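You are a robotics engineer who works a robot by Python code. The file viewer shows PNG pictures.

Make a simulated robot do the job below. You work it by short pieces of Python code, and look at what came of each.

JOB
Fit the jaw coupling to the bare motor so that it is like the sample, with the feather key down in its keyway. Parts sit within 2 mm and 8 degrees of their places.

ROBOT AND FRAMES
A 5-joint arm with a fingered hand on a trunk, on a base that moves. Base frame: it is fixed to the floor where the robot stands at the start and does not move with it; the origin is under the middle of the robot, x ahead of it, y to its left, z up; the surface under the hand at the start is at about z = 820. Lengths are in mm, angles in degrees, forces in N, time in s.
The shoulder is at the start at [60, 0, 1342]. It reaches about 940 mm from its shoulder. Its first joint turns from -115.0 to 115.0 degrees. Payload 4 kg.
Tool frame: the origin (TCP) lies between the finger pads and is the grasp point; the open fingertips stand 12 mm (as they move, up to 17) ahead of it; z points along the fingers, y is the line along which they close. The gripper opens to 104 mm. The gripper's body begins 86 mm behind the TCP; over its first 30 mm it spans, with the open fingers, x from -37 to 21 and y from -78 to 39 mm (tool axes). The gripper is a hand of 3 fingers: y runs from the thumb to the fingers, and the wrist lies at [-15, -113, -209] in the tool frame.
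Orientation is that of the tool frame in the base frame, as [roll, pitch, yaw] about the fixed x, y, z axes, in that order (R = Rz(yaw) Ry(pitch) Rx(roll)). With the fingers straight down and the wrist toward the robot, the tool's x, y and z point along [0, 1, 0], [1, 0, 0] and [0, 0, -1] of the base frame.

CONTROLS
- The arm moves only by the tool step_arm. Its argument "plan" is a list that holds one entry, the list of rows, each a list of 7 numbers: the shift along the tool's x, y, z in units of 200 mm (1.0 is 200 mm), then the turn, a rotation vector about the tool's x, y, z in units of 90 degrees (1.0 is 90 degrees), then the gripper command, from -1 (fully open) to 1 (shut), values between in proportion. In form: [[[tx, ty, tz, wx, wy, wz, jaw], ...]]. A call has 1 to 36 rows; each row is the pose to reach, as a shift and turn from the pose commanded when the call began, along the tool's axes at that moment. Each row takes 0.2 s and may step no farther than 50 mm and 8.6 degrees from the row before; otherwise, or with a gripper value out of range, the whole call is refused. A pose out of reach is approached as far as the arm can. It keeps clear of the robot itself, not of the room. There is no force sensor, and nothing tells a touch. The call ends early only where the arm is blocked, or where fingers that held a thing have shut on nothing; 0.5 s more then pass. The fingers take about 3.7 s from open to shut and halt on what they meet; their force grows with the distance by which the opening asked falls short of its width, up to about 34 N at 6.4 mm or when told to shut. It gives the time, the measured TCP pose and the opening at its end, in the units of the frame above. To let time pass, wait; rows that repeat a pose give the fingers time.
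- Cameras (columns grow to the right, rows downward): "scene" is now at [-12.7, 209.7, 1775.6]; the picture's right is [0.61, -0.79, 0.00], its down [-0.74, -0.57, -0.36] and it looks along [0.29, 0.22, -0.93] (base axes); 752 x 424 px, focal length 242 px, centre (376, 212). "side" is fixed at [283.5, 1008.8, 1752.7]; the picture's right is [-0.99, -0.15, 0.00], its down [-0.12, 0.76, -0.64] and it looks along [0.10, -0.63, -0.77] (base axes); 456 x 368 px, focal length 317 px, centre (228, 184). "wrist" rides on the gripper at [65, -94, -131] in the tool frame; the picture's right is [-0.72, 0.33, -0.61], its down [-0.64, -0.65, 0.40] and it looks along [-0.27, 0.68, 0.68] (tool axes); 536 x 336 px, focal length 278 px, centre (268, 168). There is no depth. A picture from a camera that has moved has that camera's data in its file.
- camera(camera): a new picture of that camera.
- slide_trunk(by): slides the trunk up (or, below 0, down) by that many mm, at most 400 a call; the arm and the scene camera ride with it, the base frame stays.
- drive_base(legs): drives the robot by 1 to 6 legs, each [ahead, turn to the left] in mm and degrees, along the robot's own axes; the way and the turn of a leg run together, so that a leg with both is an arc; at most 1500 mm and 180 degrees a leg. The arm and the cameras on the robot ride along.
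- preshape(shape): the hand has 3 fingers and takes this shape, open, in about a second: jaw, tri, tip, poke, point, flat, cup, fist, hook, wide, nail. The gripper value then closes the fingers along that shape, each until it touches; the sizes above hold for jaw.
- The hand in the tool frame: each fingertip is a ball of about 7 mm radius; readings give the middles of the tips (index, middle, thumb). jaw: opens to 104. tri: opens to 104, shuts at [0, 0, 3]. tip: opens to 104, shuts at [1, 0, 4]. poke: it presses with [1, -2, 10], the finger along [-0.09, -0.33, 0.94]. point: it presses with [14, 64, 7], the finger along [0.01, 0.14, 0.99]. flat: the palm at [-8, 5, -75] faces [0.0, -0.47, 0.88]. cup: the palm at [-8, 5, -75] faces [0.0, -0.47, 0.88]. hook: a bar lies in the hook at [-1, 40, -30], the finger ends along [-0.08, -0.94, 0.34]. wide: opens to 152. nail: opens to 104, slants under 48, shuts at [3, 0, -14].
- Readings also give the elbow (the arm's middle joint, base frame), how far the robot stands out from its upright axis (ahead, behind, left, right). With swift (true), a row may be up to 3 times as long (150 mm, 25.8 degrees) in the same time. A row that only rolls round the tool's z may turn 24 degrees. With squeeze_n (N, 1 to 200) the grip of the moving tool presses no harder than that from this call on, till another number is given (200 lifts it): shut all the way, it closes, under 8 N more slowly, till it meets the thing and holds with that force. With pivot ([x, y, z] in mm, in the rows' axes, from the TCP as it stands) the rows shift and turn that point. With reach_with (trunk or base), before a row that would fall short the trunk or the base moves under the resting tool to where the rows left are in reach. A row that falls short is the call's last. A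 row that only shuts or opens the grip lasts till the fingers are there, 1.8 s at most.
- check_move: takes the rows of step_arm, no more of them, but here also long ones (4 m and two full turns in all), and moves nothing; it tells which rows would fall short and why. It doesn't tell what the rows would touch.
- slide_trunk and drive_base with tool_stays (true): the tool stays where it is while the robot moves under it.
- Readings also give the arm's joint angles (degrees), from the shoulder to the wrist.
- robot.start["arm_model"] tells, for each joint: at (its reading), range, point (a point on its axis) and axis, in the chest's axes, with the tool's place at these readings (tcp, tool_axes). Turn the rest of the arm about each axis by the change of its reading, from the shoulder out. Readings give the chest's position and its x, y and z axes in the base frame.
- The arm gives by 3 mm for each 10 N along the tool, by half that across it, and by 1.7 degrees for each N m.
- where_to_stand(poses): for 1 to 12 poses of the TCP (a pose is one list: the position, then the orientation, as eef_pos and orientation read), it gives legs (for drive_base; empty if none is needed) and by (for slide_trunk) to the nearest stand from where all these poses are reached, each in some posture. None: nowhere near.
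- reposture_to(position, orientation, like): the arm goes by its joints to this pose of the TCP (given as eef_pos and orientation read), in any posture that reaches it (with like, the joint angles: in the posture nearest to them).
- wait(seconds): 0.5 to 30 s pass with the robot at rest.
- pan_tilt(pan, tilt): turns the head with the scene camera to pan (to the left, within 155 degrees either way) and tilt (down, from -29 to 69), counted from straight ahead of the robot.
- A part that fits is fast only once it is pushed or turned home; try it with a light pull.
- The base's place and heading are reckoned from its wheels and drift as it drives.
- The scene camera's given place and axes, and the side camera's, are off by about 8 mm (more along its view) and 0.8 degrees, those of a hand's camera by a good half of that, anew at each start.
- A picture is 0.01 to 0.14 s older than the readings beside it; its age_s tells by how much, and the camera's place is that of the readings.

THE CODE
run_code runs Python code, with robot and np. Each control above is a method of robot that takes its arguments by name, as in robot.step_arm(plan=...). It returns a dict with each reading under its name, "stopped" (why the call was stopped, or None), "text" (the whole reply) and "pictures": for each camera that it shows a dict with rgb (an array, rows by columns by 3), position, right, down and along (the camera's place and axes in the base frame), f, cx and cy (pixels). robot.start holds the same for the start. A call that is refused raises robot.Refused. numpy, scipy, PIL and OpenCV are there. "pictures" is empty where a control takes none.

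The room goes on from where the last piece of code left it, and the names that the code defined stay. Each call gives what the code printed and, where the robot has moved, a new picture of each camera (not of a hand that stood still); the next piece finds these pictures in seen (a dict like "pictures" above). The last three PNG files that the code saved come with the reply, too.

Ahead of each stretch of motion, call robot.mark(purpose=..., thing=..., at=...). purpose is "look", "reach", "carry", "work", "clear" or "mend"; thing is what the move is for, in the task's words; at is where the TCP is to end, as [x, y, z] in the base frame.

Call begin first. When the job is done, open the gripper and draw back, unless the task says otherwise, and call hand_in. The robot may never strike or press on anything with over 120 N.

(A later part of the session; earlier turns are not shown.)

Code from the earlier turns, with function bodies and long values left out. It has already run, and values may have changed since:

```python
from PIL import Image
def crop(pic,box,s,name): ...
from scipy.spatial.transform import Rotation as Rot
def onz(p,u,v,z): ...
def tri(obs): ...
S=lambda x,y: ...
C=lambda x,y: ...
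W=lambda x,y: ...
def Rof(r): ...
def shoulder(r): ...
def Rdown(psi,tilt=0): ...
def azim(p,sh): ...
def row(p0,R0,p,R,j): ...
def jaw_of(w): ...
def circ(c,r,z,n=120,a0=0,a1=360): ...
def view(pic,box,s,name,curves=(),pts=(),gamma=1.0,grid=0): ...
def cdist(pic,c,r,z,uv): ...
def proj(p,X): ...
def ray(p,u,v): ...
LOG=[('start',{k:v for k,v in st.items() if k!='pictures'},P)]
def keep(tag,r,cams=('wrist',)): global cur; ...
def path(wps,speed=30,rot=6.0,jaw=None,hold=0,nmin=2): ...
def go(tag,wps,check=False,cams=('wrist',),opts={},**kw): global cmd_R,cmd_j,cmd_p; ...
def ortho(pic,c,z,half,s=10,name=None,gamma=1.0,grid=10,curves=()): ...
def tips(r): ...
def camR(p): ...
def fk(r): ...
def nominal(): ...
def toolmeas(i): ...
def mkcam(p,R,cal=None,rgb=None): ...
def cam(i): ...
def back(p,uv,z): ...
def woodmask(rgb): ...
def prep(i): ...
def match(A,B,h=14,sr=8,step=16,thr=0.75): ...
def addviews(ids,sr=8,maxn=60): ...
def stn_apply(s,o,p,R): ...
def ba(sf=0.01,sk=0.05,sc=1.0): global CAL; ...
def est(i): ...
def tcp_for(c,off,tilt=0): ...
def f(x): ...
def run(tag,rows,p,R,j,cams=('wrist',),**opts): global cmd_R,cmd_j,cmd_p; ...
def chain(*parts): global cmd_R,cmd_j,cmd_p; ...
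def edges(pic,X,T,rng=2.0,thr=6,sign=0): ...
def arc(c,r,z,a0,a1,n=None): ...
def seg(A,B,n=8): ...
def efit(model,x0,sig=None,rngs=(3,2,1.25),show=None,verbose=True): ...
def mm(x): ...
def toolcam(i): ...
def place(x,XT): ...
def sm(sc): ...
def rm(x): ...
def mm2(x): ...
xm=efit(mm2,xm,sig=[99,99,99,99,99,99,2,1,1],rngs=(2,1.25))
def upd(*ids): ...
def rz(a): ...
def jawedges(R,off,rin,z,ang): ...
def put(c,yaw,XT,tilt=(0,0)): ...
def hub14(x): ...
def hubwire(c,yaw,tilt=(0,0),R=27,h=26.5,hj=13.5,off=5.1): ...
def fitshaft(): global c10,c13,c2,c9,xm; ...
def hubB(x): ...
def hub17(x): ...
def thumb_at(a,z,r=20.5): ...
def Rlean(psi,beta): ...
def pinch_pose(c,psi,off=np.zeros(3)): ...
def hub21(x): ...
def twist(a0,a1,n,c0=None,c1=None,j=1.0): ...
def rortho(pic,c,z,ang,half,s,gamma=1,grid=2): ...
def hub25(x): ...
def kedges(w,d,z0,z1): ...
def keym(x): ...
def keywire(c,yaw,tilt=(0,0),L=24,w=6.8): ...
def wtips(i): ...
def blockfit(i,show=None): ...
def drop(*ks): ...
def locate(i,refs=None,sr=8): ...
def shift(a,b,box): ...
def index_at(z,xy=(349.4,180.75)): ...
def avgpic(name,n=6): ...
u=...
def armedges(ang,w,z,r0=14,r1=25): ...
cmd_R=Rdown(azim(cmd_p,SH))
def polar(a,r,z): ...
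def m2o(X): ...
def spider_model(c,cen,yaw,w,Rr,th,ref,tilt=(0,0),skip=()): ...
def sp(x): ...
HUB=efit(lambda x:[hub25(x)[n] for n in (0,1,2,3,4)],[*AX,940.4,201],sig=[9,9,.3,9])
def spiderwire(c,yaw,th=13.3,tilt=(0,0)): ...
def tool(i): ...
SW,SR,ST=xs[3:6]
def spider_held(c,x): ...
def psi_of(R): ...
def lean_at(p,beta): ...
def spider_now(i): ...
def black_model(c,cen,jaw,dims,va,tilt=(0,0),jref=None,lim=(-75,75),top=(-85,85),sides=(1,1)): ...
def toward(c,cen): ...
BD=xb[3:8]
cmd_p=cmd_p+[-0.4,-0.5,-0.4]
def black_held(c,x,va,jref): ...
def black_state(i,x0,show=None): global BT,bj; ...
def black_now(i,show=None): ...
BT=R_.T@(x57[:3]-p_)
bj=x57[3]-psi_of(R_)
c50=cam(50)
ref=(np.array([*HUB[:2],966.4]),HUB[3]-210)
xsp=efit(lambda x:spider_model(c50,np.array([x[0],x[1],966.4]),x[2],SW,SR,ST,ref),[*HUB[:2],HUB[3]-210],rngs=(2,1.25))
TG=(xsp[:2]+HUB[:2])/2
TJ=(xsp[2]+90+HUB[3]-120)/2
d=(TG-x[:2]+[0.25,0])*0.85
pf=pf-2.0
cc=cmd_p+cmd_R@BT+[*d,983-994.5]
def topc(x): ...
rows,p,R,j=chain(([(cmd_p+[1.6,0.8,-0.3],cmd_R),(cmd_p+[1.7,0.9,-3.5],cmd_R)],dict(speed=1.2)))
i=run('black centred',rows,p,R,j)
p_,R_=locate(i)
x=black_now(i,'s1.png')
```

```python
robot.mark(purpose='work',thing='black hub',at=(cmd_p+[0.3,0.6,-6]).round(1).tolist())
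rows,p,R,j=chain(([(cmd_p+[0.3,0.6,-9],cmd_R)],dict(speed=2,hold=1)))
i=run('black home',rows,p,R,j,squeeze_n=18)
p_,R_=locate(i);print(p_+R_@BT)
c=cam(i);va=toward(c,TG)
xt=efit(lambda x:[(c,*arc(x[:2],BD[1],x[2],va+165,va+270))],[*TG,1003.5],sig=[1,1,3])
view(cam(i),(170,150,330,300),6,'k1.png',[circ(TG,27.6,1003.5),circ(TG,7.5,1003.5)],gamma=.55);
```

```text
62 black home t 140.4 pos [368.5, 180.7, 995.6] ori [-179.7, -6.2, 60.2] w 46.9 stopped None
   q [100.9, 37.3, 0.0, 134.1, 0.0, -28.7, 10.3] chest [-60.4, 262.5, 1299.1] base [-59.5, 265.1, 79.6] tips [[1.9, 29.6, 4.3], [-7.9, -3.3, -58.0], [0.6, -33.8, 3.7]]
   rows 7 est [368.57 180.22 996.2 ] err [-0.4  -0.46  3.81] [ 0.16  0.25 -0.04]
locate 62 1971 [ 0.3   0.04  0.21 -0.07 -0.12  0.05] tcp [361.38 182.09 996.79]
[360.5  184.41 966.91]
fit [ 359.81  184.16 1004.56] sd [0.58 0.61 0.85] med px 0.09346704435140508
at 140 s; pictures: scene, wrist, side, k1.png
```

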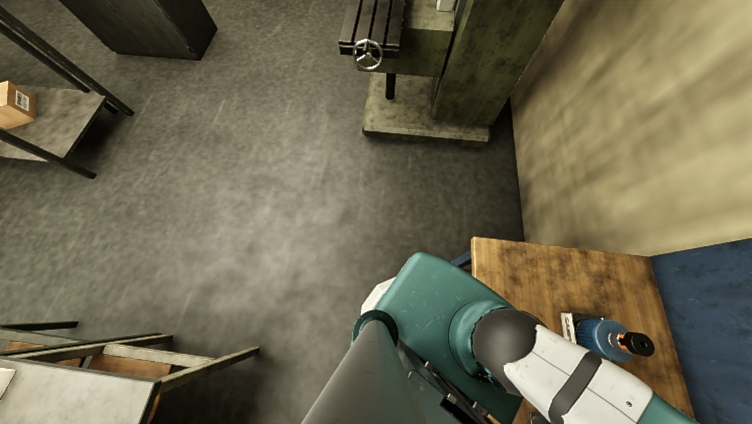

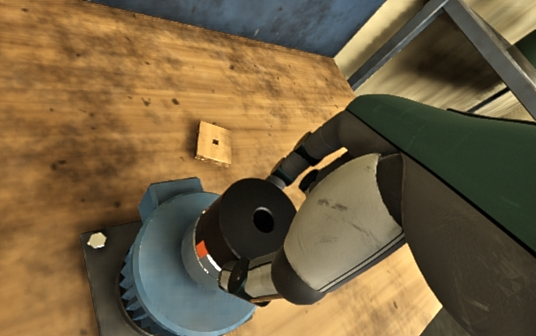

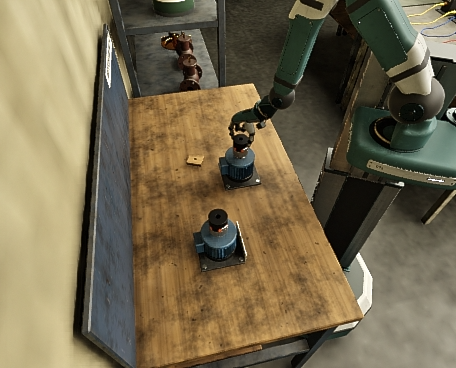

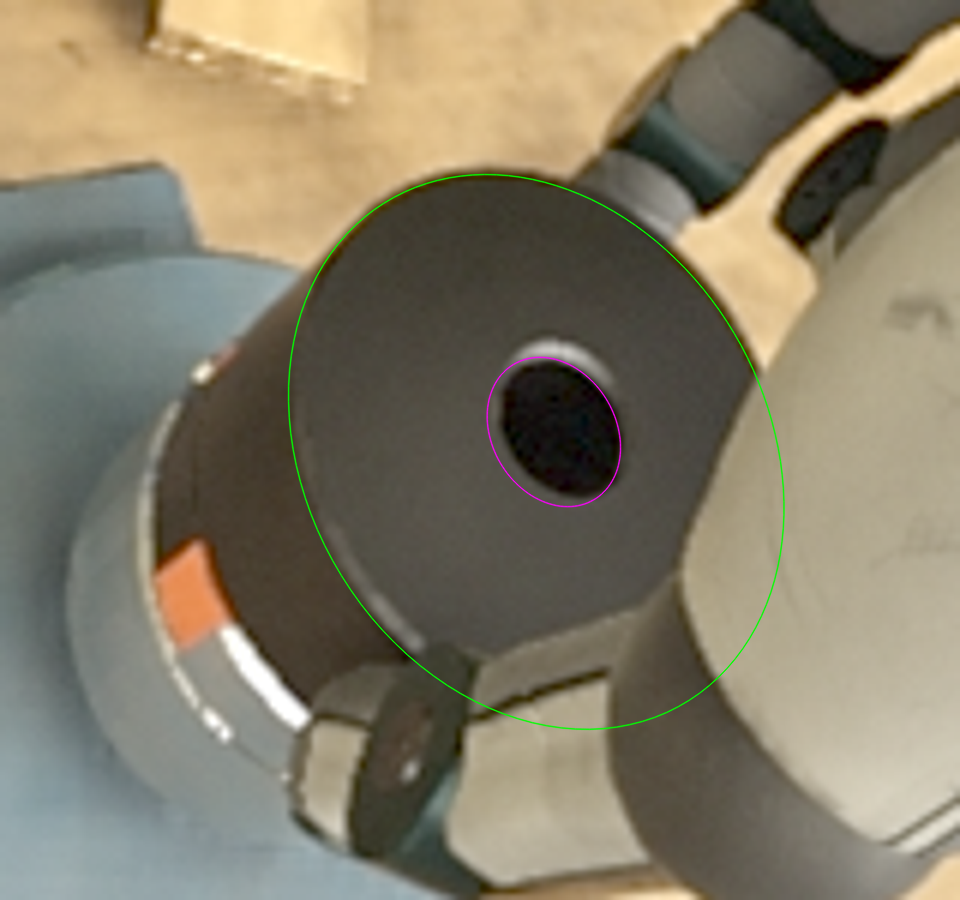

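```python
robot.mark(purpose='clear',thing='black hub',at=[332,212,1115])
jw=jaw_of(84)
rows,p,R,j=chain(([(cmd_p+[0,0,38],cmd_R),((332,212,1115),8)],dict(speed=20,jaw=-1.0)))
rows=[[0,0,0,0,0,0,jw]]+rows
t=robot.check_move(plan=[rows])['text'];print(len(rows),t)
assert 'every row is in reach' in t
i=run('done',rows,p,R,j,cams=('wrist','side'))
p_,R_=locate(i)
c=cam(i);u=proj(c,[*TG,975]).astype(int)
view(c,(u[0]-70,u[1]-60,u[0]+70,u[1]+60),8,'k1.png',[circ(TG,27.6,1004.2)],gamma=.6)
view(LOG[i][2]['side'],(185,130,265,275),8,'k2.png',gamma=.75);
```

```text
10 would fall short: row 10 (row 10: joint 3 at its end (1 is at the shoulder); short by 13.0 mm and 3.0 degrees; the last pose is in reach with the trunk moved by -100.0 mm; with reach_with the robot looks for a place from which the rows are in reach)
fingertips at the last pose, as now bent (base frame): [[361.0, 204.0, 1116.0], [319.0, 208.0, 1173.0], [301.0, 224.0, 1108.0]]
Traceback (most recent call last):
  File "code90", line 7, in <module>
    assert 'every row is in reach' in t
           ^^^^^^^^^^^^^^^^^^^^^^^^^^^^
AssertionError
at 140 s; pictures: scene, wrist, side
```

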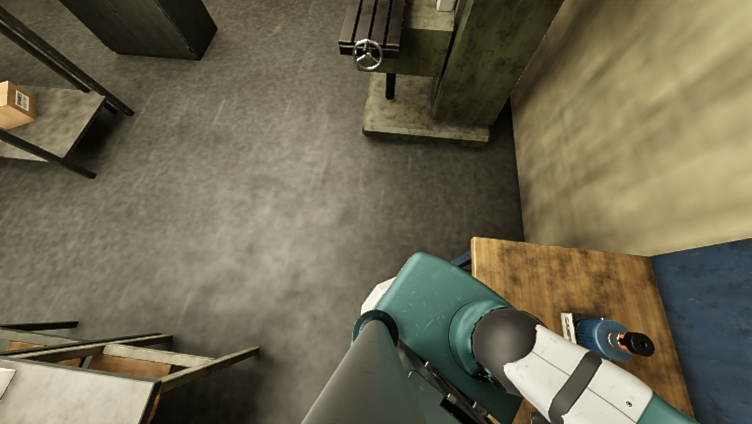

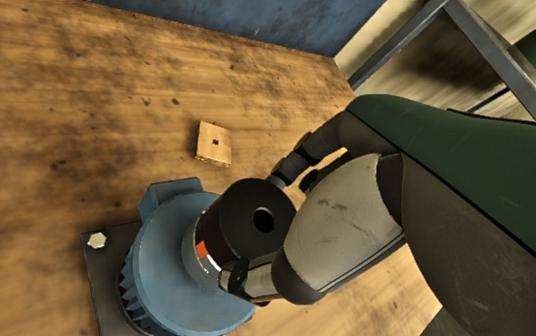

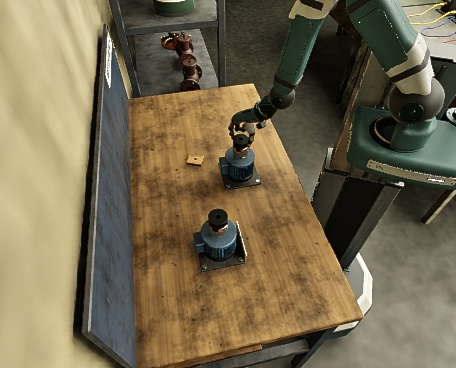

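```python
robot.mark(purpose='clear',thing='black hub',at=[345,205,1115])
rows,p,R,j=chain(([(cmd_p+[0,0,38],cmd_R),((345,205,1115),0)],dict(speed=20,jaw=-1.0)))
rows=[[0,0,0,0,0,0,jw]]+rows
t=robot.check_move(plan=[rows])['text'];print(len(rows),t)
assert 'every row is in reach' in t
i=run('done',rows,p,R,j,cams=('wrist','side'))
p_,R_=locate(i)
c=cam(i);u=proj(c,[*TG,975]).astype(int)
view(c,(u[0]-70,u[1]-60,u[0]+70,u[1]+60),8,'k1.png',[circ(TG,27.6,1004.2)],gamma=.6)
view(LOG[i][2]['side'],(185,130,265,275),8,'k2.png',gamma=.75);
```

```text
10 every row is in reach
fingertips at the last pose, as now bent (base frame): [[374.0, 197.0, 1112.0], [340.0, 199.0, 1174.0], [313.0, 217.0, 1113.0]]
63 done t 143.8 pos [345.8, 205.4, 1115.9] ori [-179.8, 0.1, 71.6] w 92.8 stopped None
   q [97.9, 11.8, 0.0, 141.3, 0.0, -9.9, 0.0] chest [-59.9, 262.3, 1299.0] base [-59.5, 265.1, 79.6] tips [[-0.7, 57.8, 1.3], [-9.4, -4.0, -47.1], [-0.1, -58.9, 2.2]]
   rows 10 est [ 345.85  205.52 1115.53] err [0.85 0.52 0.53] [-0.    0.21  0.16]
locate 63 3009 [-0.04  0.77  0.35  0.06  0.08 -0.  ] tcp [ 338.07  207.5  1116.07]
at 144 s; pictures: scene, wrist, side, k1.png, k2.png
```

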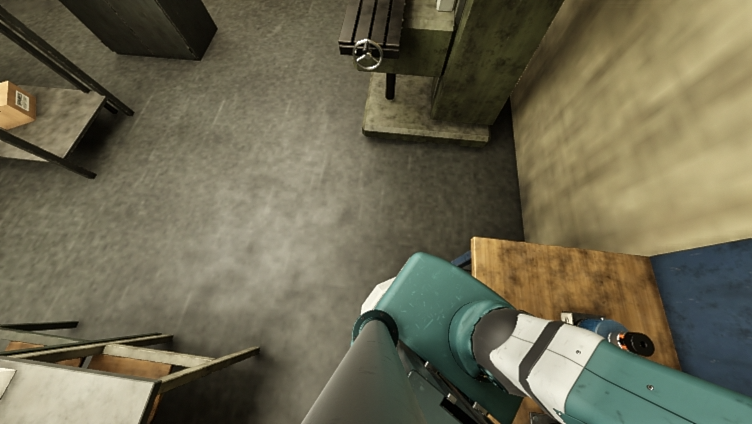

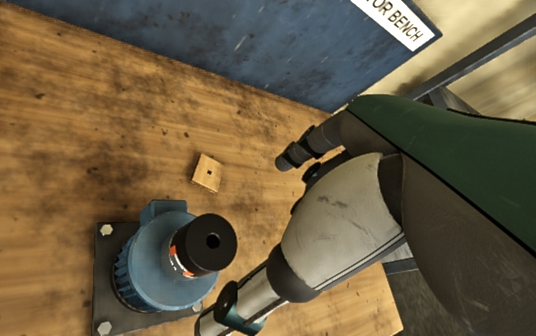

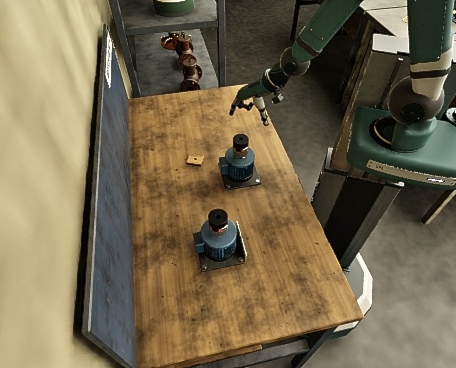

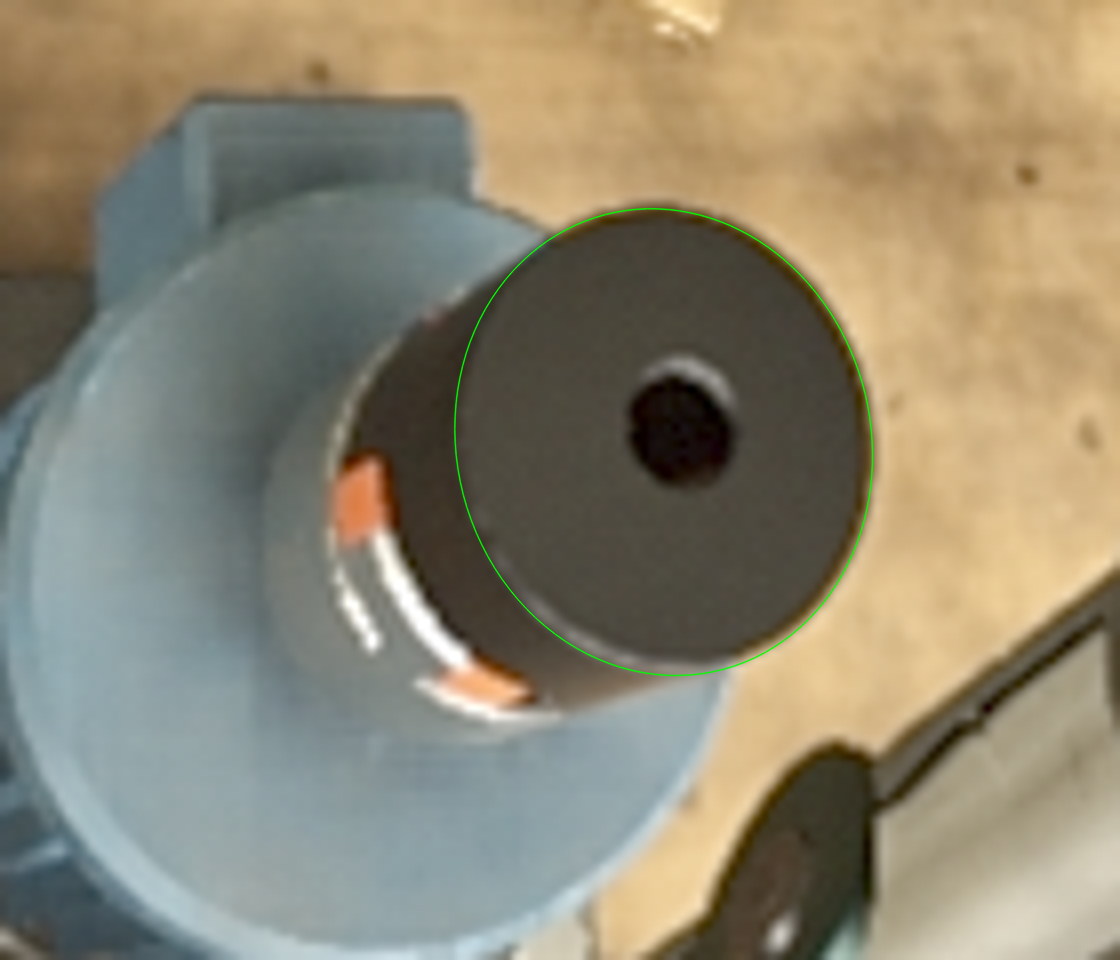

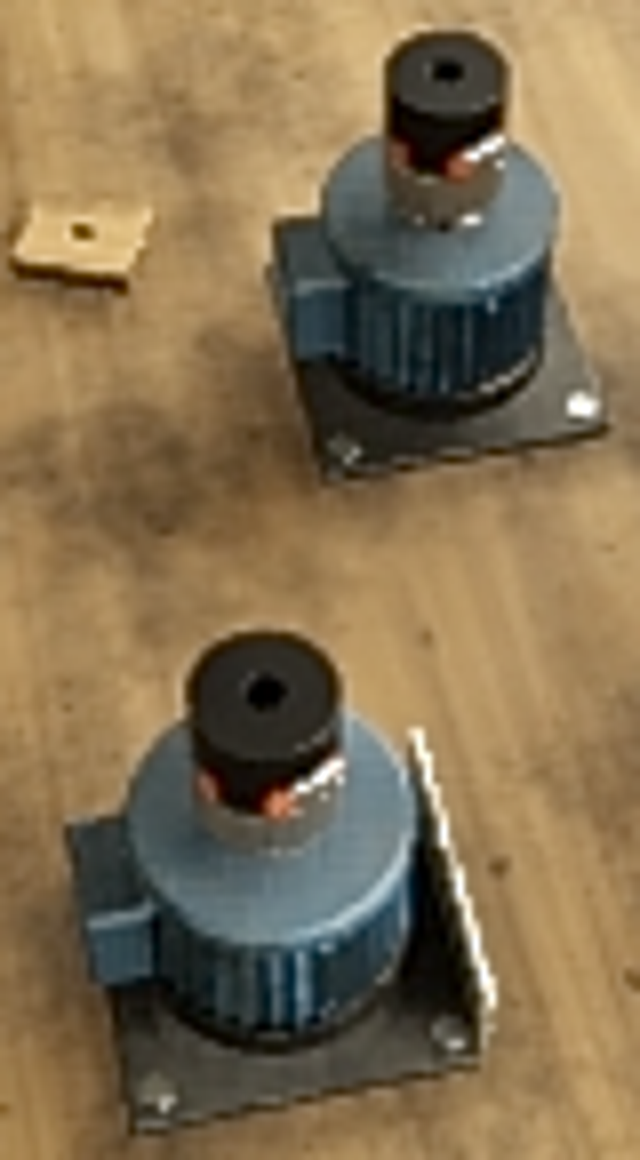

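```python
fitshaft()
c=cam(63);va=toward(c,TG)
xt=efit(lambda x:[(c,*arc(x[:2],BD[1],x[2],va+95,va+268))],[*TG,1004.3],sig=[1,1,3],rngs=(2,1.25))
c0,c1=cam(0),cam(1);v0=toward(c0,[384.5,513])
xs_=efit(lambda x:[(c0,*arc(x[:2],BD[1],x[2],v0+95,v0+215)),(c1,*arc(x[:2],BD[1],x[2],v0+95,v0+160)),(c1,*arc(x[:2],BD[1],x[2],v0+250,v0+270))],[384.5,513,1004.3],rngs=(3,2,1.25))
print('fitted top',xt,'off the shaft axis',xt[:2]-xm[:2],'sample top z',xs_[2])
```

```text
fit [360.42 184.28  10.93 965.31  21.92 929.82   0.8   55.35 919.17] sd [0.09 0.02 0.04 0.12 0.06 0.26 0.33 1.   1.  ] med px 0.12944838520708507
fit [ 359.81  184.26 1004.65] sd [0.38 0.47 0.81] med px 0.019245919598397197
fit [ 383.9   512.62 1004.39] sd [0.23 0.46 0.16] med px 0.010489879305253582
fitted top [ 359.81  184.26 1004.65] off the shaft axis [-0.61 -0.01] sample top z 1004.3898343186601
at 144 s; pictures: none, as the robot has not moved
```

Request:
hand_in()

```text
Handed in.
```

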